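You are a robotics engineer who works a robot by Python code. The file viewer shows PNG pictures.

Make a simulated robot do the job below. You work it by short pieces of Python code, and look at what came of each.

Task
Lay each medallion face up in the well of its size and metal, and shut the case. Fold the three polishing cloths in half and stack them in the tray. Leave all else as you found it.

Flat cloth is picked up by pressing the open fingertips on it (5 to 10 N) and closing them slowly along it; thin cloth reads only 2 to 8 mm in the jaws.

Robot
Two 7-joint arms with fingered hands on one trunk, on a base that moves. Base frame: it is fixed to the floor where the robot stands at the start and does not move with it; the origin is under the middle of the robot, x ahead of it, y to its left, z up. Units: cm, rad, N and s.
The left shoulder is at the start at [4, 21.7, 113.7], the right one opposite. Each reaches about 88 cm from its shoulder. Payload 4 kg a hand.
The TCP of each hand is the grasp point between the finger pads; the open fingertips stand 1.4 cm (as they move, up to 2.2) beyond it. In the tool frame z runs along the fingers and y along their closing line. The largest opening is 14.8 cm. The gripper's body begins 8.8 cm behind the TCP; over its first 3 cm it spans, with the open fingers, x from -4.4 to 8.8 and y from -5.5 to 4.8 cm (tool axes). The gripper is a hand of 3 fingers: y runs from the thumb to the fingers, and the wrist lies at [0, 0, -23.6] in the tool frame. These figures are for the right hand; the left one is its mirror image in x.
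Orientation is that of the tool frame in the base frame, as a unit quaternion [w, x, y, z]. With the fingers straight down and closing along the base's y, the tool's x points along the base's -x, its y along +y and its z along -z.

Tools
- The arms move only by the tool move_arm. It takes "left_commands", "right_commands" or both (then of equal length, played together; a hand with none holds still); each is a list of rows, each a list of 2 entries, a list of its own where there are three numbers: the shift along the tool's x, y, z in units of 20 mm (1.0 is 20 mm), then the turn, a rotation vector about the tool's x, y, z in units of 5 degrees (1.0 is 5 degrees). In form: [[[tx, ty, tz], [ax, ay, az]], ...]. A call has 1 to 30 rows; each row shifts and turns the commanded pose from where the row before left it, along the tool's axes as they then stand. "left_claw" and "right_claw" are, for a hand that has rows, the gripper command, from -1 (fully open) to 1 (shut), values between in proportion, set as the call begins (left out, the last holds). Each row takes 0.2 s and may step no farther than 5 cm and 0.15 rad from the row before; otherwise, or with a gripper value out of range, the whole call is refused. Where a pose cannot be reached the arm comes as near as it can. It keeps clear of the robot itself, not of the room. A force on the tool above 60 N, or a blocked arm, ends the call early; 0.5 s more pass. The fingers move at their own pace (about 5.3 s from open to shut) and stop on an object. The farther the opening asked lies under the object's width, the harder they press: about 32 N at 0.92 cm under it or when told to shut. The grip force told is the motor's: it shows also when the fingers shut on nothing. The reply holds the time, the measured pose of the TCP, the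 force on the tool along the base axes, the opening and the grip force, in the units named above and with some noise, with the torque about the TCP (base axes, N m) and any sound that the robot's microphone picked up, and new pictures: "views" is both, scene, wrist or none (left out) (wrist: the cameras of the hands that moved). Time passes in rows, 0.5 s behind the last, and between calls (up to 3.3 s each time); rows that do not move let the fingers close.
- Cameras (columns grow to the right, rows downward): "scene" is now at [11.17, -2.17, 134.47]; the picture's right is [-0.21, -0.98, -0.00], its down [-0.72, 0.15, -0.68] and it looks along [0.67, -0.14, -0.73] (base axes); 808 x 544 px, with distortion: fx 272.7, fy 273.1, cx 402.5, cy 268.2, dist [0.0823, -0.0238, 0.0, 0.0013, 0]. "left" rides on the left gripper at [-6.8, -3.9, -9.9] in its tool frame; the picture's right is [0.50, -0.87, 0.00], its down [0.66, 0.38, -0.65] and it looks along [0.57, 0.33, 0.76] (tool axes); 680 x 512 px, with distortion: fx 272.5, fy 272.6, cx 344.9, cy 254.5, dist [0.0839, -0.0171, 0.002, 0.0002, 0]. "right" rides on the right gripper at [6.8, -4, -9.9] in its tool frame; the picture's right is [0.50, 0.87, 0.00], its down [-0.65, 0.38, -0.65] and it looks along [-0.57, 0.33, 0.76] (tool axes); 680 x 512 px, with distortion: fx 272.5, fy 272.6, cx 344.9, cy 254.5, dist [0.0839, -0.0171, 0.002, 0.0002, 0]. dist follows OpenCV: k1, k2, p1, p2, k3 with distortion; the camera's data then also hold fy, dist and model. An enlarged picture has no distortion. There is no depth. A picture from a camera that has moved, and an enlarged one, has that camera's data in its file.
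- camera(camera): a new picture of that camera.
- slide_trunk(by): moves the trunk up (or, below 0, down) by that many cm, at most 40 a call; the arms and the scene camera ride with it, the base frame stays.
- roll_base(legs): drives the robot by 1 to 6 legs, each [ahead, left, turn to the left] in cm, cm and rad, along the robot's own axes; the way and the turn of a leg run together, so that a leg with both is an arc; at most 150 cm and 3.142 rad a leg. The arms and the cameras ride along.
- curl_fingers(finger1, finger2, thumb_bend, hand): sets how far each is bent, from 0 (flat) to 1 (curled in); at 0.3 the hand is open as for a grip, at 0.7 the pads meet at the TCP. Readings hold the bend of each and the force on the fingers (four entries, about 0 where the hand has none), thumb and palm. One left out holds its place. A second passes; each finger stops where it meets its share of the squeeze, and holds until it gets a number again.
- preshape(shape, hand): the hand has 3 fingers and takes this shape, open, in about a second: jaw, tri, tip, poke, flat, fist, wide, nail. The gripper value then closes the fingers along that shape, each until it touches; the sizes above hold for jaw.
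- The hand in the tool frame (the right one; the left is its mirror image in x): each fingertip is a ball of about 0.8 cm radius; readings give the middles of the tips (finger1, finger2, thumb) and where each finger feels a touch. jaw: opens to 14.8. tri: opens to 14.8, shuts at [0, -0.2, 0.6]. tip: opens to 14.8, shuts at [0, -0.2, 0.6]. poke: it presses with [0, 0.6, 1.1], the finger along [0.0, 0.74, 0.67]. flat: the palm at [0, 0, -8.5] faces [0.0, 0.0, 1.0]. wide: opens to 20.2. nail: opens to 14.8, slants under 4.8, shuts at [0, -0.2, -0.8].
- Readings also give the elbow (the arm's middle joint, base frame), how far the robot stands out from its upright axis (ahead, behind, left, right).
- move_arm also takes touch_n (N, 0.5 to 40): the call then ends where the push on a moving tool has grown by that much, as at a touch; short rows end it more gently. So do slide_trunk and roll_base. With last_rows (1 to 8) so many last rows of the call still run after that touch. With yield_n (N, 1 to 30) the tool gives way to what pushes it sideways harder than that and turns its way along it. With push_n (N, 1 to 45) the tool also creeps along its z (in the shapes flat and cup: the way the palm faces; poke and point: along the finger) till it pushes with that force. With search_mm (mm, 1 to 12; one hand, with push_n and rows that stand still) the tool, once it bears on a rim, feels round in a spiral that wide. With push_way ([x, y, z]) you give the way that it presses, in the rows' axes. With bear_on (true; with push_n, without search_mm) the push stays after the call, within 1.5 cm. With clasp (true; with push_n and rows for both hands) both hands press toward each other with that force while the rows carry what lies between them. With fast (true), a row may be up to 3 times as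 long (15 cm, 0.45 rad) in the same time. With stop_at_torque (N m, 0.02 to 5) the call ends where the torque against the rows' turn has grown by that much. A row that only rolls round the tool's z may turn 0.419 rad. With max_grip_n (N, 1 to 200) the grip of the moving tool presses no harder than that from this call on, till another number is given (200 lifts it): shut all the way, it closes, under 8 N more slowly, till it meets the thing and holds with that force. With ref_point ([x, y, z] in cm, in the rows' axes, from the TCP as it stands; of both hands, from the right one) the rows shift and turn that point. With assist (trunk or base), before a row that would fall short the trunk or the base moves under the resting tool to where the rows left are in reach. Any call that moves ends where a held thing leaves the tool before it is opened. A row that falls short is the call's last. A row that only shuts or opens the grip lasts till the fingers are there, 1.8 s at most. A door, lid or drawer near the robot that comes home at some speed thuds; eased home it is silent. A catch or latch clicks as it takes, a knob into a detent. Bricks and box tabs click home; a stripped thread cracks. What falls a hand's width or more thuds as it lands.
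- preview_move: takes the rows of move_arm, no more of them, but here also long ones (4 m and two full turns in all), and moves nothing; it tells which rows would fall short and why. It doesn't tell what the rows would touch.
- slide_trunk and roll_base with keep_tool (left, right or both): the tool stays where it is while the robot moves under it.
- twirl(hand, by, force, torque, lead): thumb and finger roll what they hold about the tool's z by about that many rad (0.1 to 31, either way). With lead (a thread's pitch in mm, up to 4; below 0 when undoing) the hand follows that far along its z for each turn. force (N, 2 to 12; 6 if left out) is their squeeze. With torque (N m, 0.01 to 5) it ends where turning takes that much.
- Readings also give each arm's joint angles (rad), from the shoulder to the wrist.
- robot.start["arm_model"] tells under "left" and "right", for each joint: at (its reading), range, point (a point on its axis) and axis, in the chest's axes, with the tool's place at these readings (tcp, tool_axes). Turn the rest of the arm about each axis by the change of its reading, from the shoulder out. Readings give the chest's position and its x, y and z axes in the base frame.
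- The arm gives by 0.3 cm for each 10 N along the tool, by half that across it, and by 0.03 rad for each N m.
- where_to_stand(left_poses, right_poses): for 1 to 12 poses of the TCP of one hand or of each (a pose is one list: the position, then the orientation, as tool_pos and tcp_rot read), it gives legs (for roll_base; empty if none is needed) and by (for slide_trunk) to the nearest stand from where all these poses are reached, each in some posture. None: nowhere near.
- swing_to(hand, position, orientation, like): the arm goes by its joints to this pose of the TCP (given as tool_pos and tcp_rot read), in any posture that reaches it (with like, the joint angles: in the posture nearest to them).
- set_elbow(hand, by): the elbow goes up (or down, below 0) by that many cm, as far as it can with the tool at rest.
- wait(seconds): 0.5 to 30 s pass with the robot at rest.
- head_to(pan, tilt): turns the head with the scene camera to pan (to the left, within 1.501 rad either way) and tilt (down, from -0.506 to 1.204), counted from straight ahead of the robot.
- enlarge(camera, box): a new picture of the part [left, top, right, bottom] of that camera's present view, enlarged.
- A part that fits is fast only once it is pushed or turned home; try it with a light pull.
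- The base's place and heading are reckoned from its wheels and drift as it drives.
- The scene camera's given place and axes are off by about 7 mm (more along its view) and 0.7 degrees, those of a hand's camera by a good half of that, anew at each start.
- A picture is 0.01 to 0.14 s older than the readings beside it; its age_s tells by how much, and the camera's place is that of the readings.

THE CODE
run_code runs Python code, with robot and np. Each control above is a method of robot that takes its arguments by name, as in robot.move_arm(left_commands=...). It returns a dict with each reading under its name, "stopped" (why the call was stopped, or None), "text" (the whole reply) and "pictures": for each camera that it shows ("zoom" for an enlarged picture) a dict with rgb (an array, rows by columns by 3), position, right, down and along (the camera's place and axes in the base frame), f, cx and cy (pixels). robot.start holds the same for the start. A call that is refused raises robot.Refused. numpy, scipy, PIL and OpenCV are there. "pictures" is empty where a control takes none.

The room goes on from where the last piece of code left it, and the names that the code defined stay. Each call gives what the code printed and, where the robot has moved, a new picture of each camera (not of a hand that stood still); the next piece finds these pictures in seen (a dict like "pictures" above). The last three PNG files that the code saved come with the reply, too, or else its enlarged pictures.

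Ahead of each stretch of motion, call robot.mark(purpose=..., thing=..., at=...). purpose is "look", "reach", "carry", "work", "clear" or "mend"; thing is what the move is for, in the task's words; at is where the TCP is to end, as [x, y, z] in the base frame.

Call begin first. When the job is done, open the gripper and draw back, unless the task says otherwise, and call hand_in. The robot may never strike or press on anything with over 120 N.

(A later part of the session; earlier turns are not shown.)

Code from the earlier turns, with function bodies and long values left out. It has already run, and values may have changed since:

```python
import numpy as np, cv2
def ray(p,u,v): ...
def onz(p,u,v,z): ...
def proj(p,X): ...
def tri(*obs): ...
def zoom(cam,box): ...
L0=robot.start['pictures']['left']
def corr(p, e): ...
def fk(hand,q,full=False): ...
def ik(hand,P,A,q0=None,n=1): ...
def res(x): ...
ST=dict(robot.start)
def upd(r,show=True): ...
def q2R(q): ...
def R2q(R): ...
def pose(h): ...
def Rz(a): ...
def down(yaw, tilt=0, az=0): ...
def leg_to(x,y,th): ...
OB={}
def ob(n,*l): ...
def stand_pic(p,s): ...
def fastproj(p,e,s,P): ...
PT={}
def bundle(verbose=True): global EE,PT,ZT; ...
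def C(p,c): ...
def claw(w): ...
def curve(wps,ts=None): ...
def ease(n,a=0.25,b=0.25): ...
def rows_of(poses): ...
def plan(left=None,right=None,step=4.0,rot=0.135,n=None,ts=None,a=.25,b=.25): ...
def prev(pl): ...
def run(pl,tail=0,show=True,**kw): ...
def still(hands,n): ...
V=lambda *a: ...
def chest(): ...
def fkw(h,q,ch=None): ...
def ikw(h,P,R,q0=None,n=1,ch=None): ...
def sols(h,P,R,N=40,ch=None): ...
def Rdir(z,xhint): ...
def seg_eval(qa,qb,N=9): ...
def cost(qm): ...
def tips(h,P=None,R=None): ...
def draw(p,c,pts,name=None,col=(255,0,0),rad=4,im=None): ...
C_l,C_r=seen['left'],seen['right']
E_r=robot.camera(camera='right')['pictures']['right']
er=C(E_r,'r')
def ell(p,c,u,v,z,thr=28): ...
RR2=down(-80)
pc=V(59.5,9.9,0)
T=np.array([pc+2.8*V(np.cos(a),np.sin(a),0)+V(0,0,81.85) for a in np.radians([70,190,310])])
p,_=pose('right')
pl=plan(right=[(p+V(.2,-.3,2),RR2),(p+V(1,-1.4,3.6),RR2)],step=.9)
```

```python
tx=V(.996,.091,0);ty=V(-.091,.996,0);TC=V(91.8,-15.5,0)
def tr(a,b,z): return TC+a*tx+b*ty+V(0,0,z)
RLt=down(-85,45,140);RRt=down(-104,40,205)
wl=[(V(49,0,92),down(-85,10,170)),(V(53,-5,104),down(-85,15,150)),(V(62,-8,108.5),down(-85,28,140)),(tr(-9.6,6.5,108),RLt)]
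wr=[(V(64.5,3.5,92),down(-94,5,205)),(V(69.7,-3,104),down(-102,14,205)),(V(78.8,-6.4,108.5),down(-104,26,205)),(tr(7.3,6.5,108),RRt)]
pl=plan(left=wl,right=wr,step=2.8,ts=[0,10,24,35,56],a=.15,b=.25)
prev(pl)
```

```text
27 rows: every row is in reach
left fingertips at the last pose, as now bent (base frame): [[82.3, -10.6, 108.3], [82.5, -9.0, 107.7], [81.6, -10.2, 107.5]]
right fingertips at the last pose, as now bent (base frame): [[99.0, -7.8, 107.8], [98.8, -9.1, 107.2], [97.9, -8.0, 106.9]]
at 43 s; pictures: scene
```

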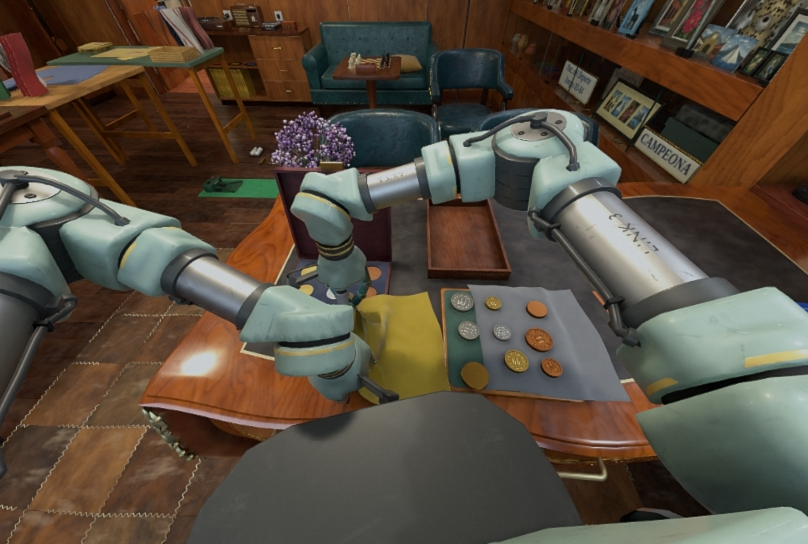

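```python
wl=[(V(49,0,92),down(-85,10,170)),(V(53,-5,104),down(-85,15,150)),(V(62,-8,108.5),down(-85,28,140))]
wr=[(V(64,3.5,92),down(-94,5,205)),(V(68.8,-3,104),down(-102,14,205)),(V(78,-6.5,108.5),down(-104,26,205))]
pl=plan(left=wl,right=wr,step=2.4,ts=[0,10,24,35],a=.15,b=.3)
robot.mark(purpose='carry',thing='yellow polishing cloth',at=[62,-8,108.5])
r=run(pl,tail=2);print(ST['left_bend'],ST['right_bend'])
```

```text
t=48.5 stop=None
 left p=[ 61.97  -7.97 108.52] F=[0.8 1.  0.9] w=0.00 g=31.7 ff=[0.1, 0.0, 0.0, 0.0, 0.1, 0.1]
 right p=[ 78.03  -6.53 108.34] F=[-0.2 -0.1  0. ] w=1.09 g=14.5 ff=[0.0, 0.0, 0.0, 0.0, 0.1, 0.0] 
[0.69, 0.69, 0.7] [0.71, 0.71, 0.66]
at 48 s; pictures: scene, right, left
```

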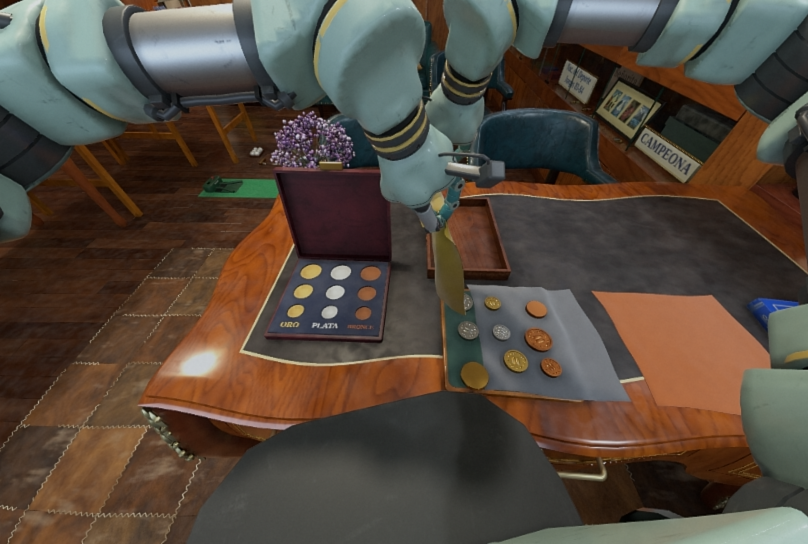

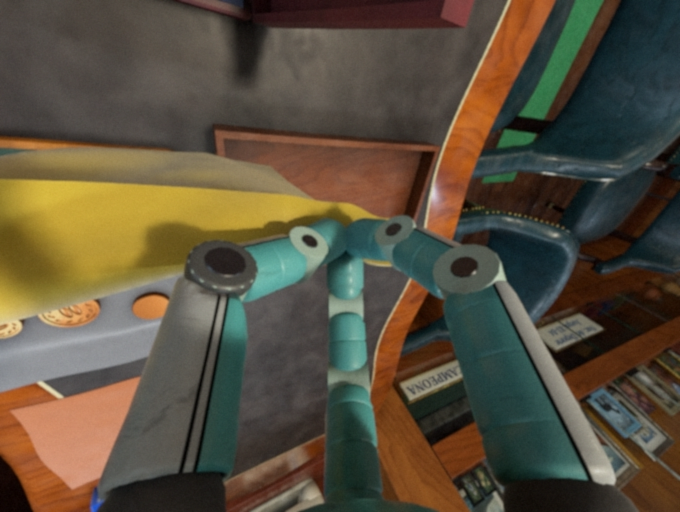

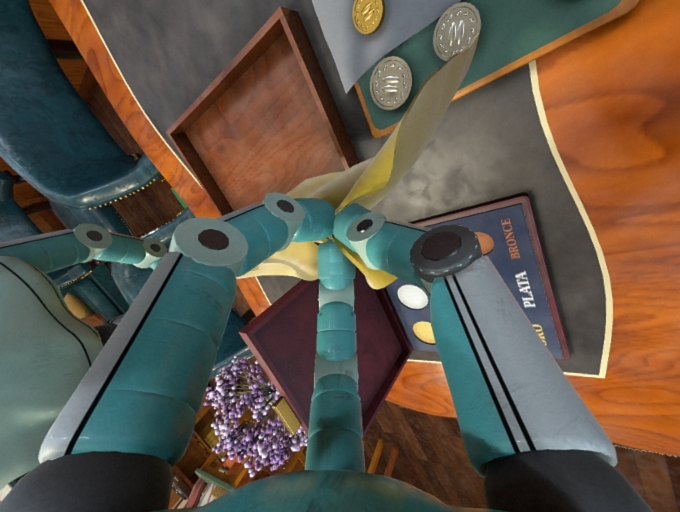

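```python
F_s,F_l,F_r=seen['scene'],seen['left'],seen['right']
F1=zoom('scene',[250,230,420,350]);F4=zoom('scene',[260,140,420,280]);F5=zoom('left',[370,170,620,390])
F2=zoom('scene',[390,170,520,330]);F3=zoom('left',[230,20,520,300]);F6=zoom('right',[0,110,420,340])
```

```text
at 49 s; pictures: 075_zoom.png, 076_zoom.png, 077_zoom.png
```

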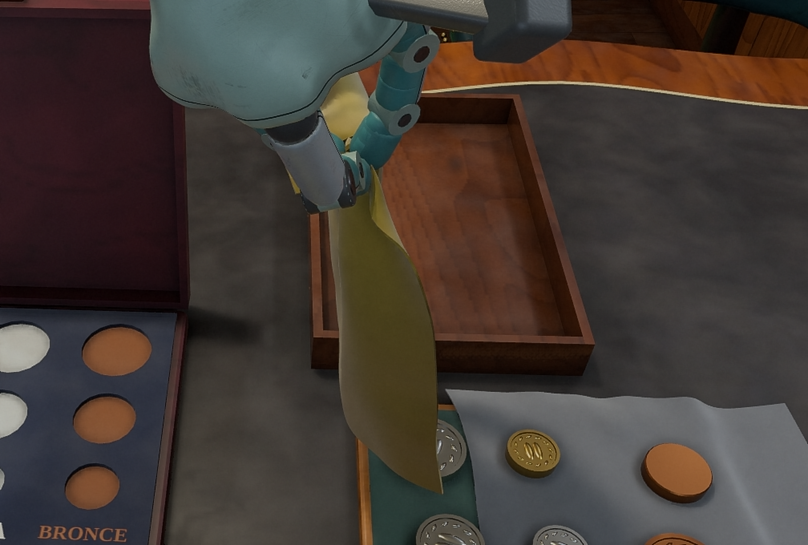

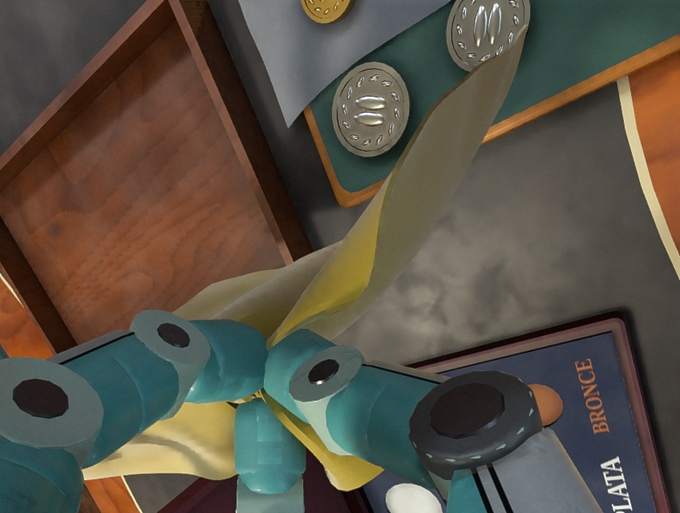

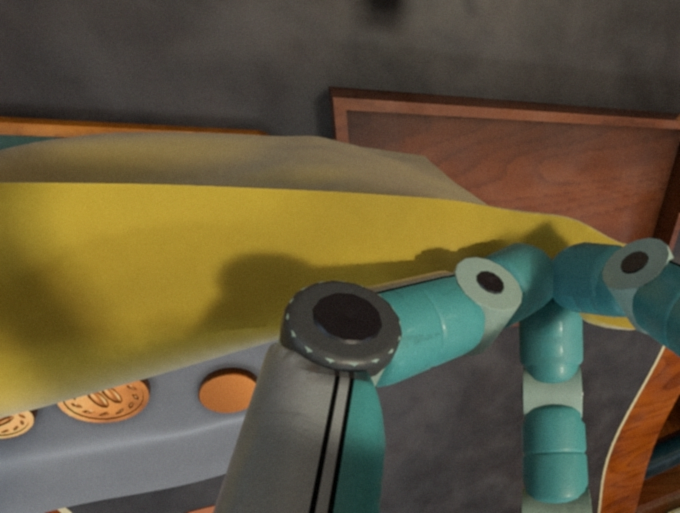

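```python
OB['A']=[o for o in OB['A'] if o[2] is not C_r]
ob('trNR',('l',1,F_l,281,7));ob('trFR',('l',1,F_l,166,131));ob('trNL',('r',1,F_r,215,129));ob('trFL',('r',1,F_r,440,147))
ob('Sl',('l',1,F3,370,108));ob('gFL',('l',1,F3,288,128));ob('d_inlay',('l',1,F_l,605,378))
bundle(False);print([PT[k] for k in('trNR','trFR','trNL','trFL')])
print('near bottom',tri((C(F2,'s'),443,493),(C(F3,'l'),528,25)))
print('far bottom',tri((C(F6,'r'),425,156),(C(F3,'l'),208,284)), [onz(C(F6,'r'),425,156,z) for z in (85,87,89)])
print('NL corner',tri((C(F2,'s'),297,193),(C(F3,'l'),382,470)))
```

```text
cost 31.50900767349332 n 254 zt 80.10063982643763 odo [ 0.02 -0.06  0.  ]
[[-0.3   0.28  1.72  0.15 -0.77  0.12]
 [ 0.27  0.2   0.61 -0.05  0.1  -0.39]
 [-0.29 -0.43 -0.06 -0.15 -0.04  0.11]]
[array([ 76.51, -26.79,  83.49]), array([108.46, -23.73,  83.28]), array([74.56, -6.96, 83.37]), array([106.18,  -3.94,  83.48])]
near bottom (array([ 57.13, -14.7 ,  91.1 ]), [0.03, 0.03])
far bottom (array([79.51, -8.97, 87.53]), [0.15, 0.15]) [array([80.09, -9.53, 85.  ]), array([79.56, -8.98, 87.  ]), array([79.03, -8.43, 89.  ])]
NL corner (array([ 59.79,  -5.91, 108.3 ]), [0.23, 0.23])
at 49 s; pictures: none, as the robot has not moved
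```

```python
TC=(PT['trNR']+PT['trFR']+PT['trNL']+PT['trFL'])/4;TC[2]=0;print(TC)
tx=(PT['trFR']+PT['trFL']-PT['trNR']-PT['trNL']);tx[2]=0;tx/=np.linalg.norm(tx);ty=V(-tx[1],tx[0],0);print(tx)
RLt=down(-108,45,143);RRt=down(-104,40,203)
aL,aR=-7.6,8.8
wl=[(tr(aL-2.5,6,107),down(-105,42,142)),(tr(aL,5.5,102.5),RLt)]
wr=[(tr(aR-2.5,6,107),down(-104,38,203)),(tr(aR,5.5,102.5),RRt)]
pl=plan(left=wl,right=wr,step=2.4,ts=[0,19,26],a=.25,b=.35)
full=plan(left=wl+[(tr(aL,-6.5,90),RLt),(tr(aL,3,83.5),RLt)],right=wr+[(tr(aR,-6.5,90),RRt),(tr(aR,3,83.5),RRt)],n=30,ts=[0,19,26,44,56])
r=prev(full)
if 'every row' in r['text']:
    robot.mark(purpose='carry',thing='yellow polishing cloth',at=[float(x) for x in tr(aL,5.5,102.5)])
    r=run(pl,tail=1)
```

```text
[ 91.43 -15.36   0.  ]
[1.  0.1 0. ]
30 rows: left hand would fall short: row 21, 22 (row 21: joint 2 at its end (1 is at the shoulder); short by 1.4 cm and 0.0 rad; another posture of the arm reaches the last pose; with assist the robot looks for a place from which the rows are in reach)
left fingertips at the last pose, as now bent (base frame): [[83.9, -14.1, 83.6], [84.6, -12.6, 83.4], [83.6, -13.3, 82.8]]
right fingertips at the last pose, as now bent (base frame): [[100.3, -10.8, 83.5], [100.1, -12.2, 82.9], [99.2, -11.1, 82.7]]
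at 49 s; pictures: scene
```

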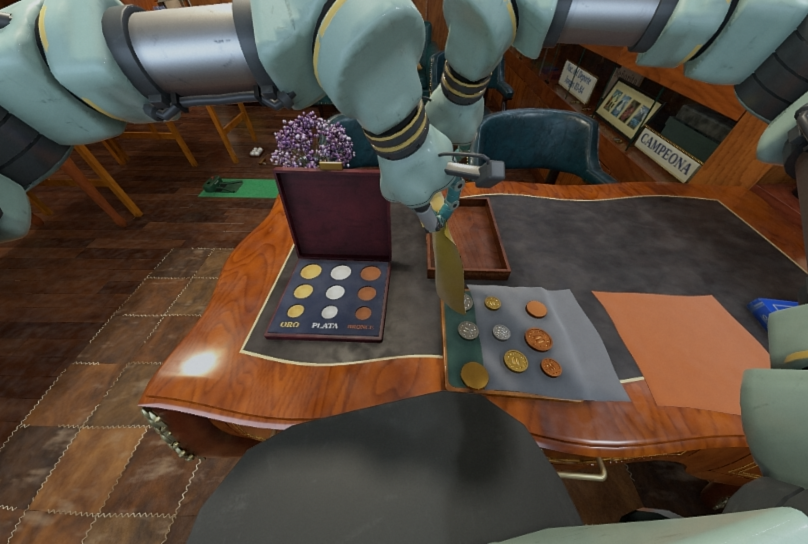

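```python
RLt=down(-108,48,140);RLx=down(-108,56,134)
wl=[(tr(aL-2.5,6,107),down(-105,44,140)),(tr(aL,5.5,102.5),RLt)]
pl=plan(left=wl,right=wr,step=2.4,ts=[0,19,26],a=.25,b=.35)
full=plan(left=wl+[(tr(aL,-7,90),RLx),(tr(aL,3,83.5),down(-108,45,143))],right=wr+[(tr(aR,-7,90),RRt),(tr(aR,3,83.5),RRt)],n=30,ts=[0,19,26,44,56])
r=prev(full)
if 'every row' in r['text']:
    robot.mark(purpose='carry',thing='yellow polishing cloth',at=[float(x) for x in tr(aL,5.5,102.5)])
    r=run(pl,tail=1)
```

```text
30 rows: every row is in reach
left fingertips at the last pose, as now bent (base frame): [[83.9, -14.2, 83.6], [84.6, -12.6, 83.4], [83.6, -13.3, 82.8]]
right fingertips at the last pose, as now bent (base frame): [[100.3, -10.8, 83.5], [100.1, -12.2, 82.9], [99.2, -11.1, 82.7]]
t=53.2 stop=None
 left p=[ 83.43 -10.61 102.5 ] F=[2.3 2.2 1.3] w=0.00 g=32.0 ff=[0.0, 0.0, 0.0, 0.0, 0.0, 0.1]
 right p=[ 99.74  -9.1  102.45] F=[-0.1  0.4 -0.2] w=1.09 g=15.1 ff=[0.1, 0.0, 0.1, 0.0, 0.0, 0.0]
at 53 s; pictures: scene, right, left
```

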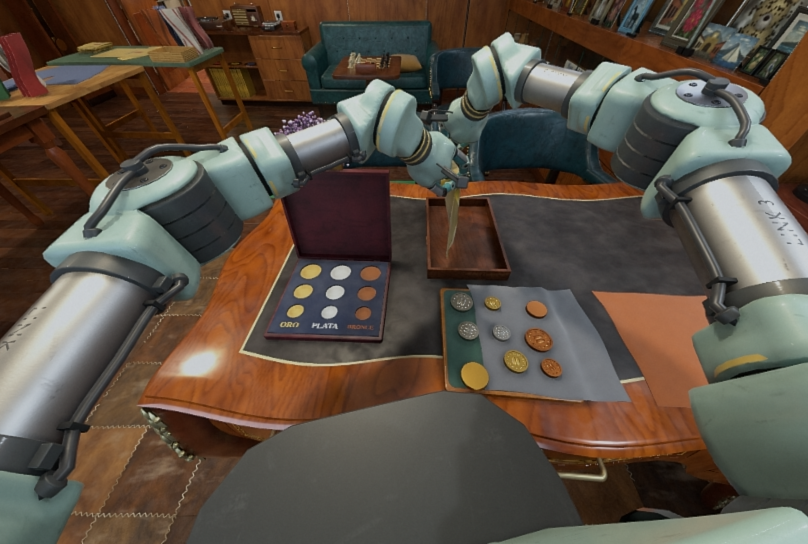

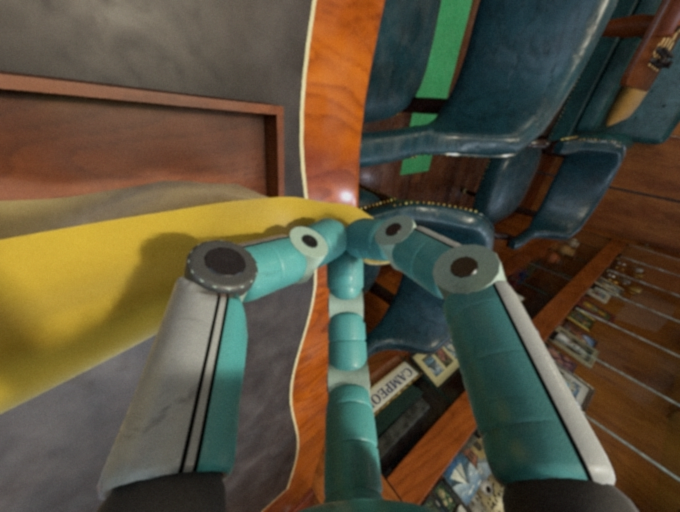

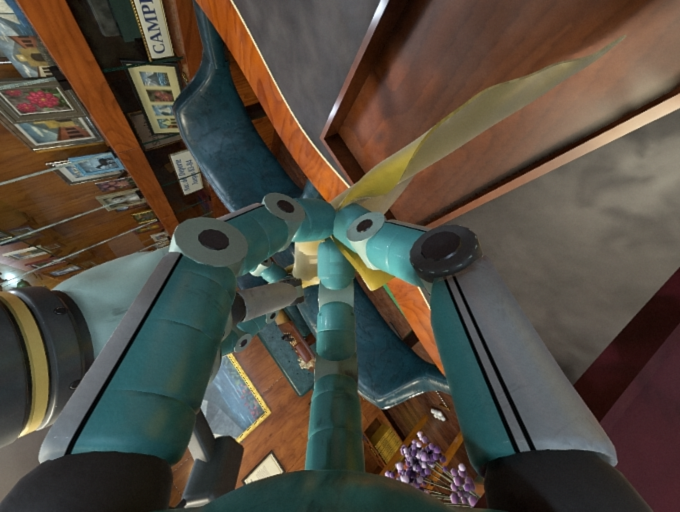

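```python
G_s,G_l,G_r=seen['scene'],seen['left'],seen['right']
G1=zoom('scene',[400,160,530,290]);G2=zoom('left',[320,0,680,270]);G3=zoom('right',[0,60,400,300])
```

```text
at 53 s; pictures: 083_zoom.png, 084_zoom.png, 085_zoom.png
```

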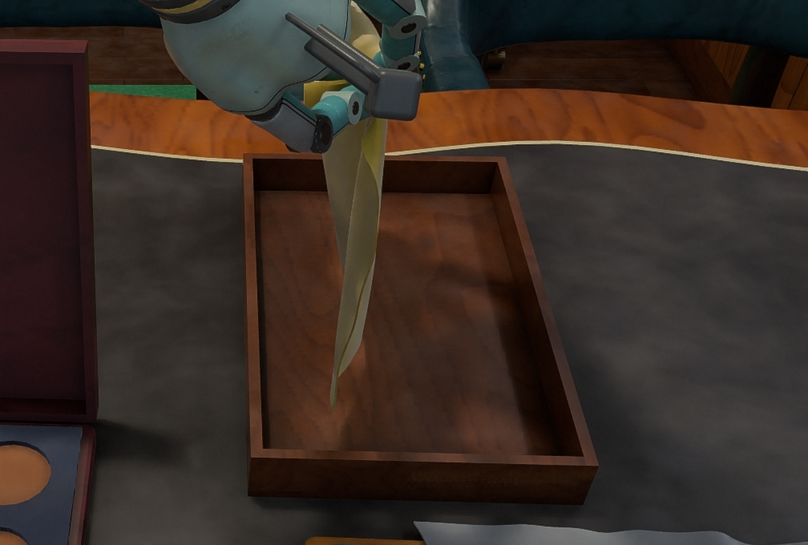

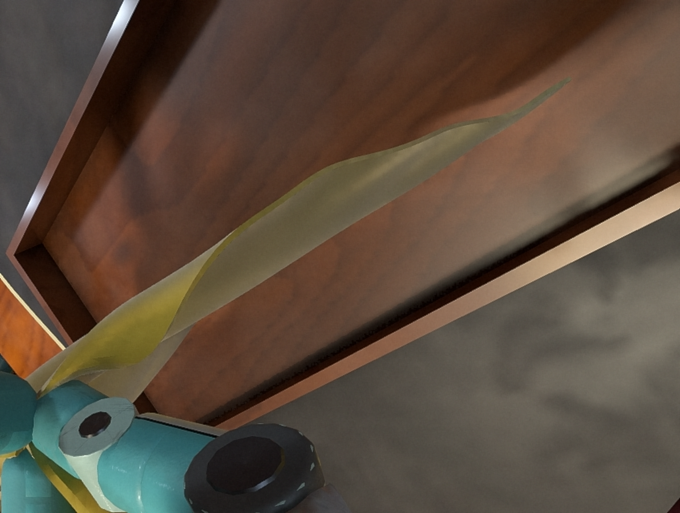

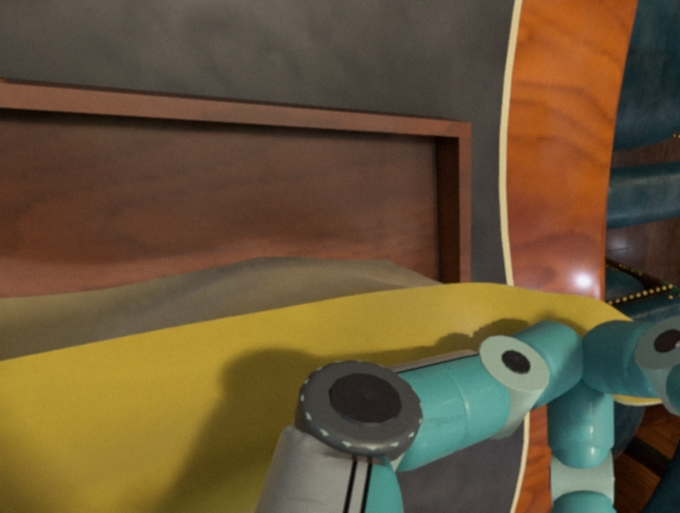

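```python
def totr(P): return V((P-TC)@tx,(P-TC)@ty,P[2])
ob('trFL',('r',1,G3,471,123),('s',1,G1,243,154));ob('trFR',('l',1,G2,6,255),('s',1,G1,505,157))
ob('trFRfloor',('l',1,G2,42,243),('s',1,G1,492,194));ob('trFLfloor',('r',1,G3,436,137),('s',1,G1,255,190))
bundle(False)
for k in('trNR','trFR','trNL','trFL','trFRfloor','trFLfloor'):print(k,totr(PT[k]))
X,e=tri((C(G1,'s'),333,407),(C(G2,'l'),570,79));print('near bottom',totr(X),e)
X,e=tri((C(G3,'r'),387,261),(C(G2,'l'),193,325));print('far bottom',totr(X),e)
```

```text
cost 33.67863322381626 n 270 zt 80.101925511072 odo [ 0.02 -0.08  0.  ]
[[-0.22  0.27  1.69  0.15 -0.85  0.12]
 [ 0.28  0.21  0.59 -0.04  0.09 -0.43]
 [-0.31 -0.42 -0.08 -0.15 -0.01  0.1 ]]
trNR [-15.94  -9.96  83.5 ]
trFR [16.31 -9.94 83.29]
trNL [-16.01   9.97  83.39]
trFL [16.   10.   83.39]
trFRfloor [16.21 -9.64 79.97]
trFLfloor [15.27  8.99 80.7 ]
near bottom [-12.7    5.08  84.52] [0.02, 0.02]
far bottom [13.36  1.54 75.21] [1.19, 1.19]
at 53 s; pictures: none, as the robot has not moved
```

```python
aL,aR=-9.4,7.4
wl=[(tr(aL+.3,5.8,99.6),RLt),(tr(aL,3,97.3),down(-108,50,139)),(tr(aL,-6.3,88.8),RLx)]
wr=[(tr(aR+.3,5.8,102.0),RRt),(tr(aR,3,100),RRt),(tr(aR,-6.3,91.5),RRt)]
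pl=plan(left=wl,right=wr,step=1.2,ts=[0,3.5,7.2,20],a=.12,b=.2)
r=prev(pl)
if 'every row' in r['text']:
    robot.mark(purpose='work',thing='yellow polishing cloth',at=[float(x) for x in wl[-1][0]])
    r=run(pl)
    H1=zoom('scene',[410,180,540,290])
```

```text
23 rows: every row is in reach
left fingertips at the last pose, as now bent (base frame): [[83.0, -23.6, 89.2], [83.8, -22.1, 88.8], [82.7, -22.9, 88.2]]
right fingertips at the last pose, as now bent (base frame): [[99.7, -20.2, 91.6], [99.5, -21.6, 91.0], [98.6, -20.5, 90.8]]
t=59.2 stop=None
 left p=[ 82.64 -22.58  88.86] F=[2.  2.3 1.8] w=0.00 g=32.2 ff=[0.0, 0.0, 0.1, 0.0, 0.1, 0.0]
 right p=[ 99.31 -20.86  91.48] F=[ 0.   0.4 -0.2] w=1.09 g=15.2 ff=[0.0, 0.0, 0.0, 0.0, 0.1, 0.0]
at 59 s; pictures: scene, right, left, 088_zoom.png
```

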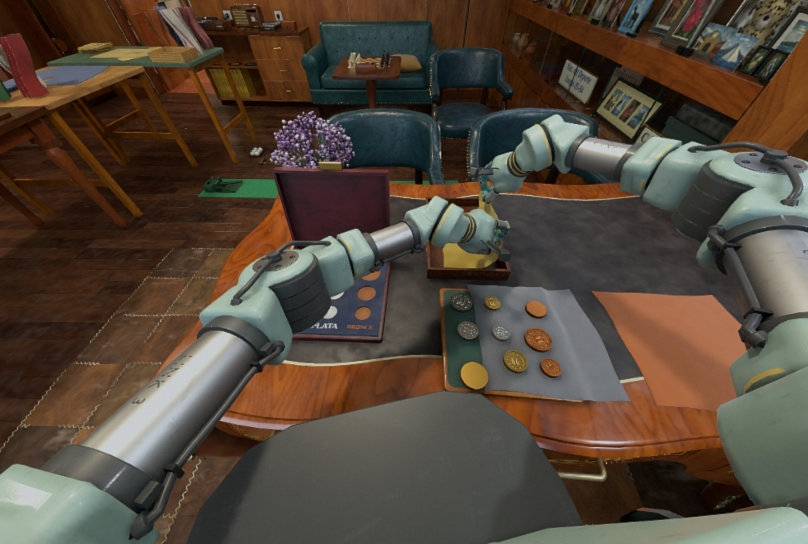

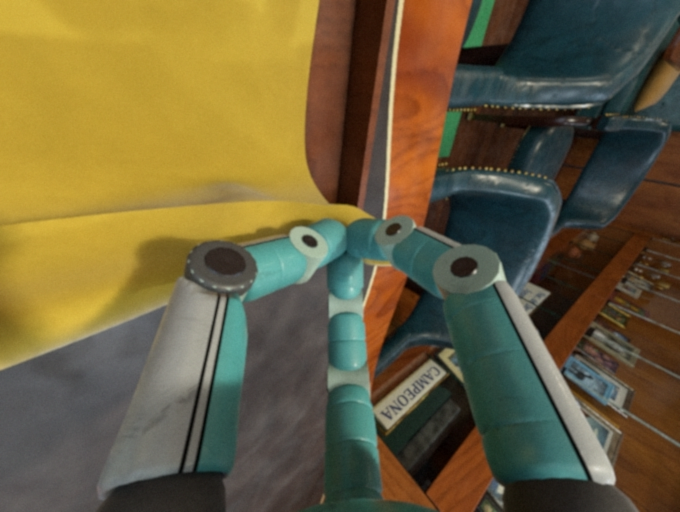

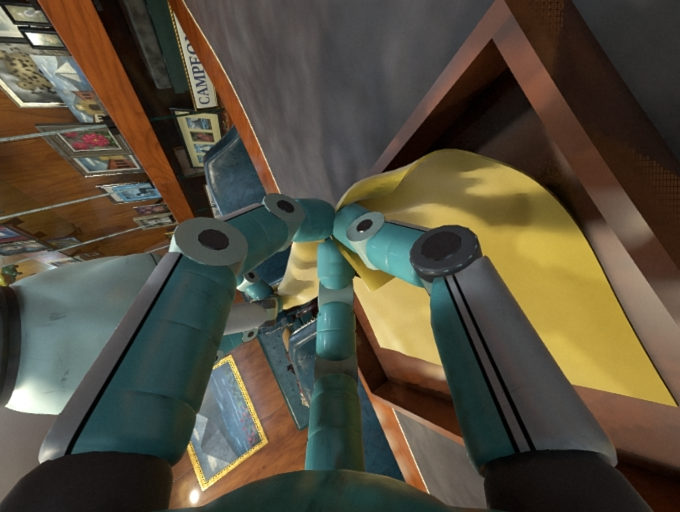

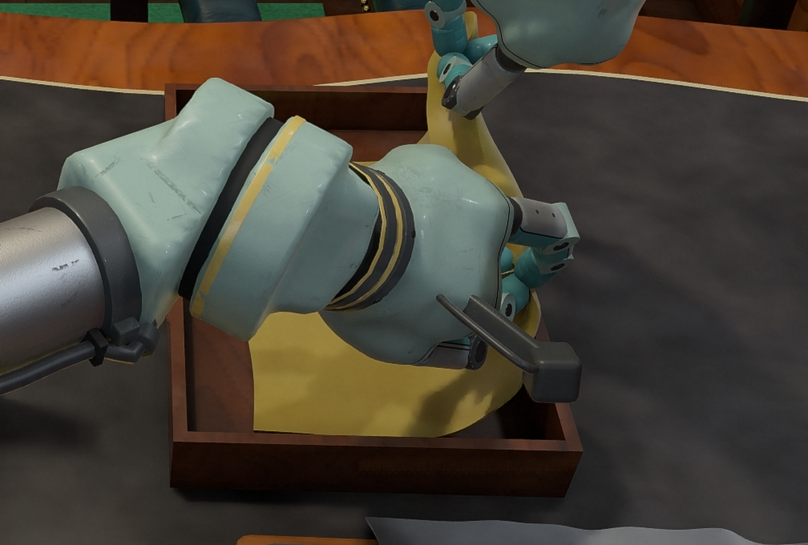

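```python
H_l,H_r=seen['left'],seen['right']
hl=C(H_l,'l');hr=C(H_r,'r')
X,e=tri((C(H1,'s'),254,430),(hl,677,406));print('near corner',totr(X),e)
print('edge',[totr(onz(hl,u,v,80.8)) for u,v in[(677,406),(600,389),(440,365),(382,348),(357,290)]])
print('far side',[totr(onz(hr,u,v,80.8)) for u,v in[(318,0),(306,100)]])
print('NL corner',totr(onz(C(H1,'s'),252,345,80.8)))
```

```text
near corner [-12.51   5.52  80.71] [0.06, 0.06]
edge [array([-12.62,   5.41,  80.8 ]), array([-10.24,   5.24,  80.8 ]), array([ 1.52,  5.58, 80.8 ]), array([11.77,  4.62, 80.8 ]), array([10.48, -3.01, 80.8 ])]
far side [array([12.12,  4.45, 80.8 ]), array([11.45, -0.65, 80.8 ])]
NL corner [-5.98  5.29 80.8 ]
at 59 s; pictures: none, as the robot has not moved
```

```python
def tool_ray(p,c,hp,hR,u,v):
    o,d=ray(C(p,c),u,v);return hR.T@(o-hp),hR.T@d
p0,R0_=np.array(robot.start['left_tool_pos']),q2R(robot.start['left_tcp_rot'])
def joint(u,v,off):
    o,d=tool_ray(L0,'l',p0,R0_,u,v);e=V(-.866,.5,0);n=V(-.5,-.866,0)
    t=(off-o@n)/(d@n);X=o+t*d;return V(X@e,X[2])
for w,pts in[(14.8,[(62,214),(98,132)]),(4.64,[(139,220),(230,181)]),(0,[(212,239),(284,206)])]:
    print(w,[joint(*a,1.15) for a in pts])
o,d=tool_ray(L0,'l',p0,R0_,339,300);print(o)
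```

```text
14.8 [array([ 6.52, -4.96]), array([ 7.63, -1.98])]
4.64 [array([ 5.55, -4.41]), array([ 4.55, -1.4 ])]
0 [array([ 4.12, -4.15]), array([ 2.74, -1.36])]
[-6.17 -3.92 -9.62]
at 59 s; pictures: none, as the robot has not moved
```

```python
RLe=down(-92,45,141)
wl=[(tr(aL,-5.4,86.8),down(-102,51,137)),(tr(aL,-1.8,85.0),RLe)]
wr=[(tr(aR,-4.2,87.5),RRt),(tr(aR,0.8,83.8),down(-104,39,200))]
pl=plan(left=wl,right=wr,step=1.1,ts=[0,4,10],a=.2,b=.3)
r=prev(pl)
if 'every row' in r['text']:
    robot.mark(purpose='work',thing='yellow polishing cloth',at=[float(x) for x in wl[-1][0]])
    r=run(pl)
    H2=zoom('scene',[410,180,540,290])
```

```text
13 rows: every row is in reach
left fingertips at the last pose, as now bent (base frame): [[82.9, -19.0, 85.1], [83.3, -17.4, 84.7], [82.3, -18.4, 84.3]]
right fingertips at the last pose, as now bent (base frame): [[99.1, -13.2, 83.8], [98.9, -14.6, 83.3], [98.0, -13.5, 83.0]]
t=62.4 stop=None
 left p=[ 82.27 -18.    84.9 ] F=[1.7 1.3 0.9] w=0.00 g=32.3 ff=[0.0, 0.0, 0.1, 0.0, 0.0, 0.2]
 right p=[ 98.69 -13.96  83.74] F=[-0.1 -0.3 -0.4] w=1.09 g=15.3 ff=[0.0, 0.0, 0.0, 0.1, 0.0, 0.0]
at 62 s; pictures: scene, right, left, 092_zoom.png
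```

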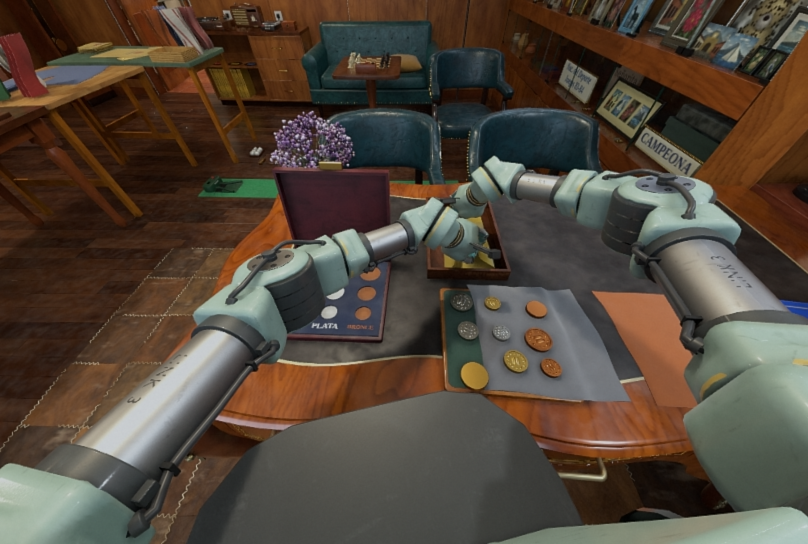

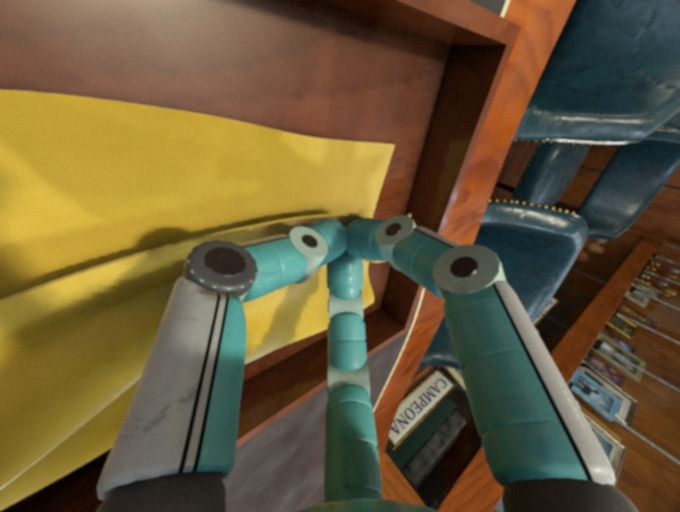

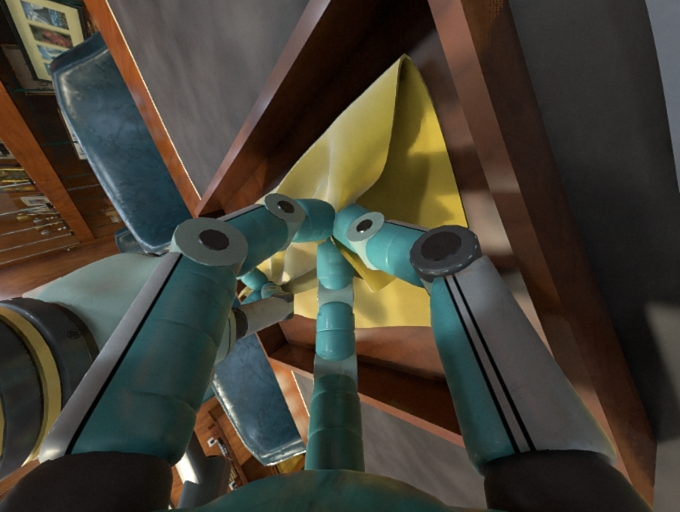

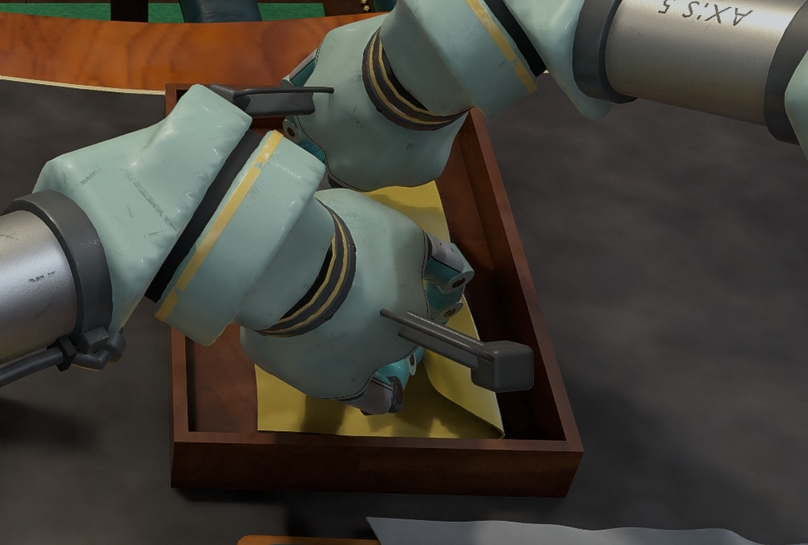

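```python
I_l,I_r=seen['left'],seen['right'];il=C(I_l,'l');ir=C(I_r,'r');h2=C(H2,'s')
X,e=tri((h2,503,433),(il,405,54));print('fold near',totr(X),e)
print('fold',[totr(onz(il,u,v,81.2)) for u,v in[(330,125),(270,190)]],[totr(onz(ir,u,v,81.2)) for u,v in[(373,303),(250,358),(120,445)]],totr(onz(h2,437,185,81.2)))
print('lower edge',[totr(onz(ir,u,v,80.8)) for u,v in[(394,144),(250,128),(100,98),(0,90)]],totr(onz(h2,258,430,80.8)))
for z in(81.5,82.3):print('upper edge',[totr(onz(ir,u,v,z)) for u,v in[(412,213),(300,215),(170,245),(0,299)]])
z=zoom('right',[200,130,460,330]);z=zoom('left',[230,180,470,360])
```

```text
fold near [-13.45  -6.87  82.02] [0.03, 0.03]
fold [array([-7.82, -7.28, 81.2 ]), array([ 1.39, -6.85, 81.2 ])] [array([13.18, -7.25, 81.2 ]), array([ 3.19, -6.57, 81.2 ]), array([-2.62, -7.93, 81.2 ])] [ 8.65 -6.94 81.2 ]
lower edge [array([12.14,  4.68, 80.8 ]), array([ 4.01,  5.32, 80.8 ]), array([ 0.12,  5.87, 80.8 ]), array([-1.54,  5.87, 80.8 ])] [-12.5    5.37  80.8 ]
upper edge [array([14.65,  0.41, 81.5 ]), array([ 5.81,  1.87, 81.5 ]), array([ 0.69,  1.64, 81.5 ]), array([-3.14,  1.03, 81.5 ])]
upper edge [array([13.43,  0.96, 82.3 ]), array([ 5.31,  2.3 , 82.3 ]), array([ 0.59,  2.09, 82.3 ]), array([-2.92,  1.53, 82.3 ])]
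at 62 s; pictures: 094_zoom.png, 095_zoom.png
```

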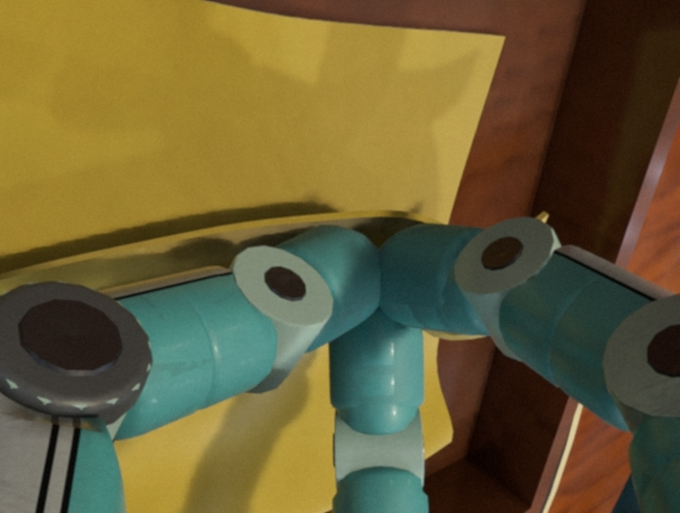

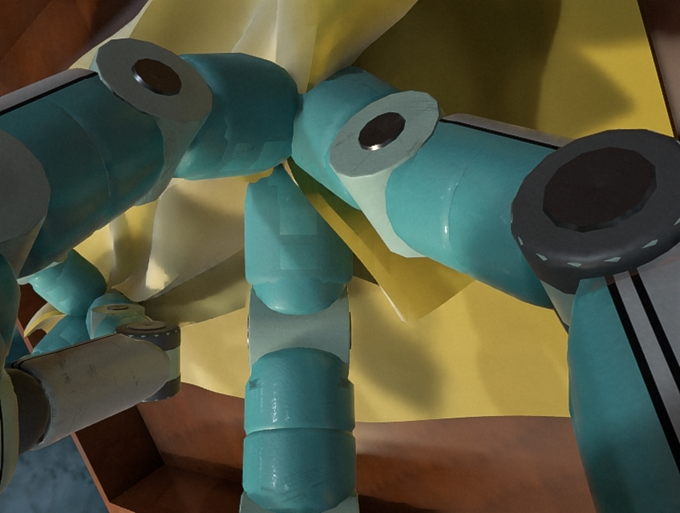

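```python
robot.mark(purpose='clear',thing='yellow polishing cloth',at=[76,-12,96])
pL,RL_=pose('left');pR,RR_=pose('right')
pl=plan(left=[(pL+ty*1.0+V(0,0,.9),RL_)],right=[(pR+ty*1.0+V(0,0,1.2),RR_)],n=7,a=.1,b=.1)
r=run(pl,tail=2,left_claw=claw(5),right_claw=claw(5))
pL,RL_=pose('left');pR,RR_=pose('right')
pl=plan(left=[(pL+ty*1.5+V(-1,0,4),RL_),(V(74,-12,97),down(-88,30,145))],right=[(pR+ty*1+V(-1,0,4.5),RR_),(V(89,-21,98),down(-104,28,203))],step=2.5,ts=[0,5,17])
r=prev(pl)
r=run(pl)
J1=zoom('scene',[410,180,540,290])
```

```text
t=64.4 stop=None
 left p=[ 82.12 -17.06  85.88] F=[1.7 1.8 0.4] w=5.22 g=0.1 ff=[0.0, 0.0, 0.0, 0.0, 0.1, 0.0]
 right p=[ 98.67 -12.88  84.94] F=[ 0.   0.1 -0.3] w=5.06 g=0.3 ff=[0.1, 0.0, 0.1, 0.0, 0.0, 0.1] 
13 rows: every row is in reach
left fingertips at the last pose, as now bent (base frame): [[75.7, -14.8, 98.0], [75.9, -9.3, 96.4], [71.3, -12.5, 95.1]]
right fingertips at the last pose, as now bent (base frame): [[91.2, -18.6, 99.0], [90.2, -24.1, 97.4], [86.3, -19.9, 96.4]]
t=68.0 stop=None
 left p=[ 73.94 -12.05  97.01] F=[0.9 0.1 0.8] w=5.22 g=0.1 ff=[0.0, 0.1, 0.1, 0.0, 0.1, 0.0]
 right p=[ 88.93 -20.95  98.15] F=[ 0.5  0.2 -0.2] w=5.06 g=0.1 ff=[0.1, 0.0, 0.0, 0.1, 0.0, 0.0]
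at 68 s; pictures: scene, right, left, 099_zoom.png
```

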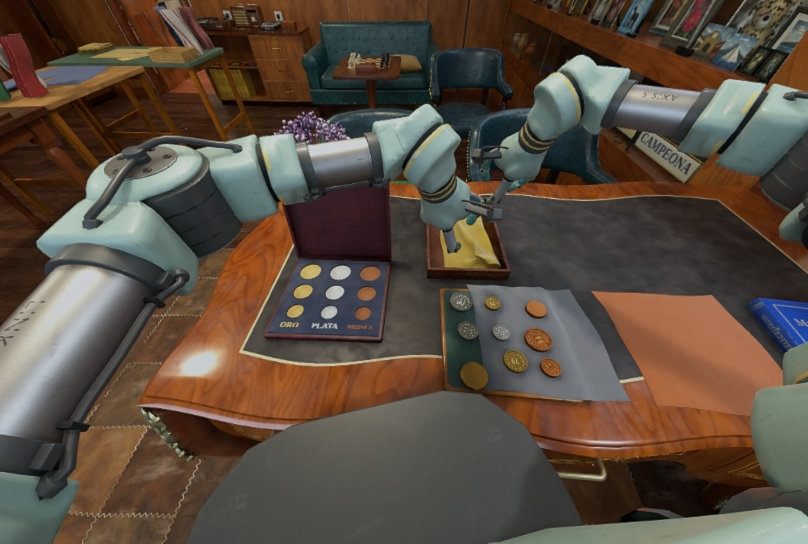

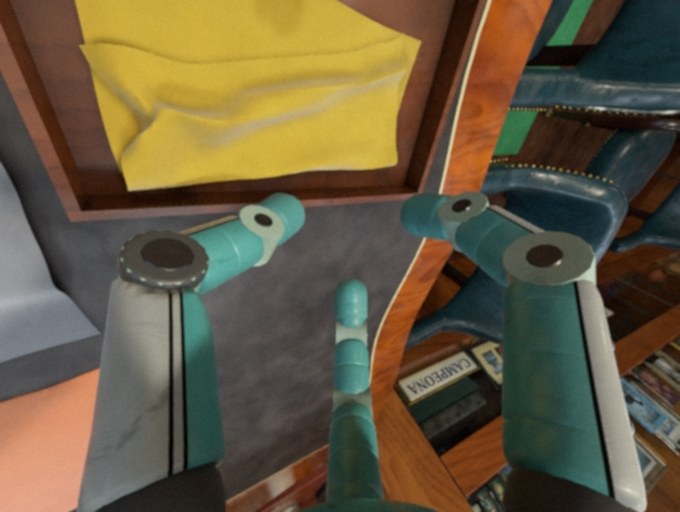

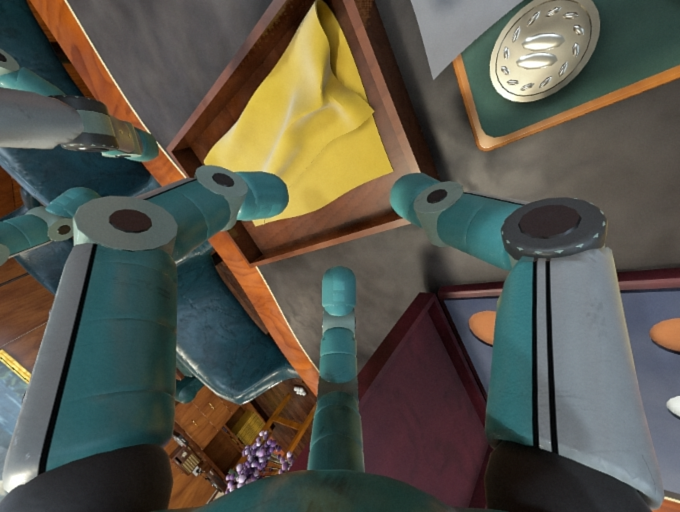

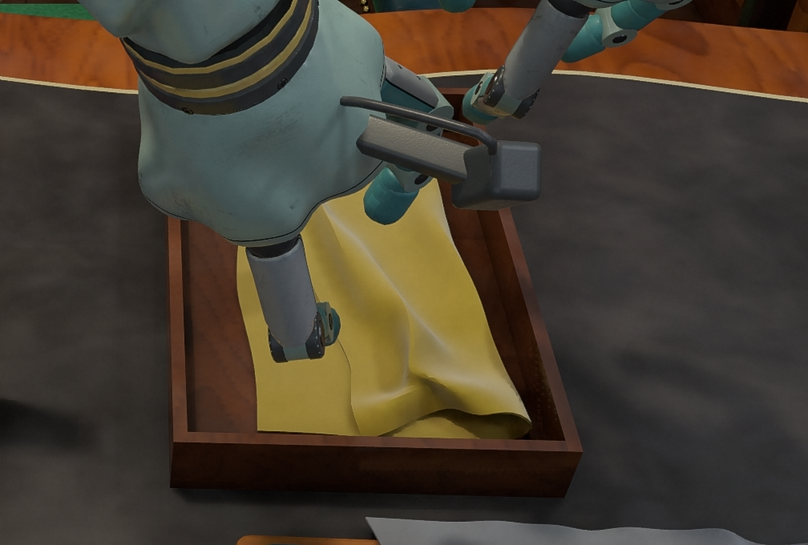

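```python
J_l,J_r=seen['left'],seen['right'];jl=C(J_l,'l');jr=C(J_r,'r');j1=C(J1,'s')
J2=zoom('right',[40,0,460,230]);J3=zoom('left',[180,0,440,250])
X,e=tri((jr,80,43),(jl,375,111));print('top near corner',totr(X),e)
print('top edge',[totr(onz(jr,u,v,81.1)) for u,v in[(130,46),(180,61),(250,61),(330,52),(390,39),(420,41)]])
print('lower',[totr(onz(jl,u,v,80.8)) for u,v in[(392,171),(330,203),(254,226)]])
print('fold',[totr(onz(jr,u,v,81.5)) for u,v in[(128,190),(250,178),(397,166)]])
```

```text
top near corner [-13.01  -0.    80.56] [0.06, 0.06]
top edge [array([-10.58,   0.4 ,  81.1 ]), array([-8.02,  0.1 , 81.1 ]), array([-3.47,  0.86, 81.1 ]), array([ 2.95,  2.43, 81.1 ]), array([ 8.61,  4.16, 81.1 ]), array([11.96,  4.53, 81.1 ])]
lower [array([-12.39,   5.28,  80.8 ]), array([-3.45,  5.77, 80.8 ]), array([12.71,  4.54, 80.8 ])]
fold [array([-12.85,  -8.65,  81.5 ]), array([-4.06, -7.75, 81.5 ]), array([12.68, -6.62, 81.5 ])]
at 68 s; pictures: 101_zoom.png, 102_zoom.png
```

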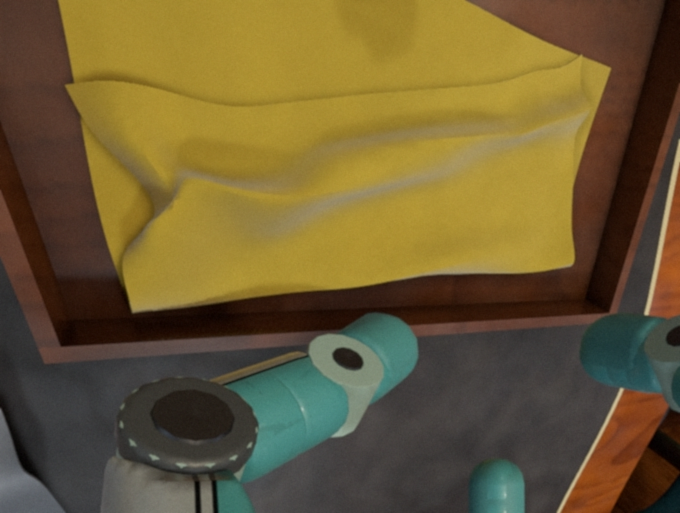

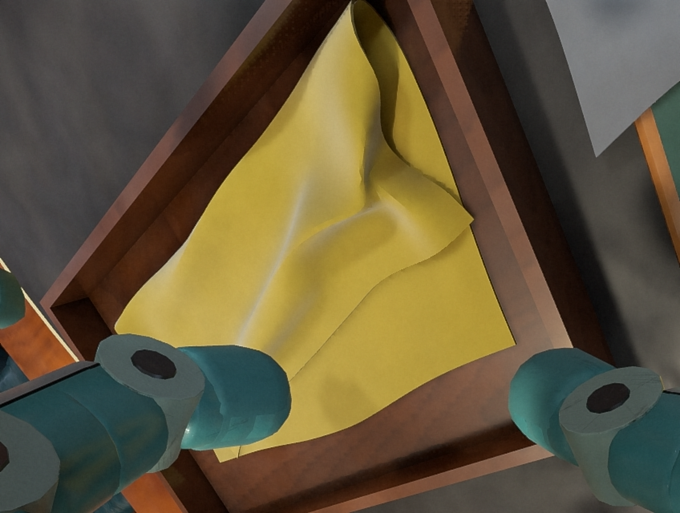

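```python
Rm_=down(-85,20,185);w=8.0;tipT=V(0,-(w/2+.8),.6)
def tcp_for(tip,R,t): return tip-R@t
P0=tcp_for(tr(-10.4,-1.1,82.3),Rm_,tipT);print(P0)
wl=[(V(63,0,99),down(-70,12,150)),(V(56,22.4,96),down(-55))]
wr=[(P0+V(1,-.5,7),down(-88,21,188)),(P0,Rm_)]
pl=plan(left=wl,right=wr,step=3.5,ts={'left':[0,.42,1],'right':[0,.6,1]},b=.4)
r=prev(pl)
if 'every row' in r['text']:
    robot.mark(purpose='mend',thing='yellow polishing cloth',at=[float(x) for x in P0])
    r=run(pl,right_claw=claw(w),left_claw=claw(6.5));print(tips('right'),[totr(t) for t in tips('right')])
    z=zoom('right',[60,60,420,330])
```

```text
[ 85.47 -17.07  84.51]
16 rows: every row is in reach
left fingertips at the last pose, as now bent (base frame): [[59.1, 21.0, 95.3], [55.8, 25.7, 95.5], [53.3, 20.5, 95.4]]
right fingertips at the last pose, as now bent (base frame): [[86.9, -14.0, 84.5], [87.5, -19.8, 84.5], [82.6, -17.3, 82.8]]
t=72.7 stop=None
 left p=[55.98 22.47 95.98] F=[-0.2  0.4  0.1] w=6.56 g=0.0 ff=[0.1, 0.0, 0.0, 0.0, 0.1, 0.1]
 right p=[ 85.5  -17.05  84.51] F=[-0.1  0.4  0.6] w=7.94 g=0.0 ff=[0.1, 0.1, 0.1, 0.1, 0.1, 0.0] 
[[ 87.55 -12.65  84.81]
 [ 88.3  -20.94  84.78]
 [ 81.13 -17.5   82.27]] [array([-3.6 ,  3.06, 84.81]), array([-3.65, -5.26, 84.78]), array([-10.45,  -1.15,  82.27])]
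at 73 s; pictures: scene, right, left, 105_zoom.png
```

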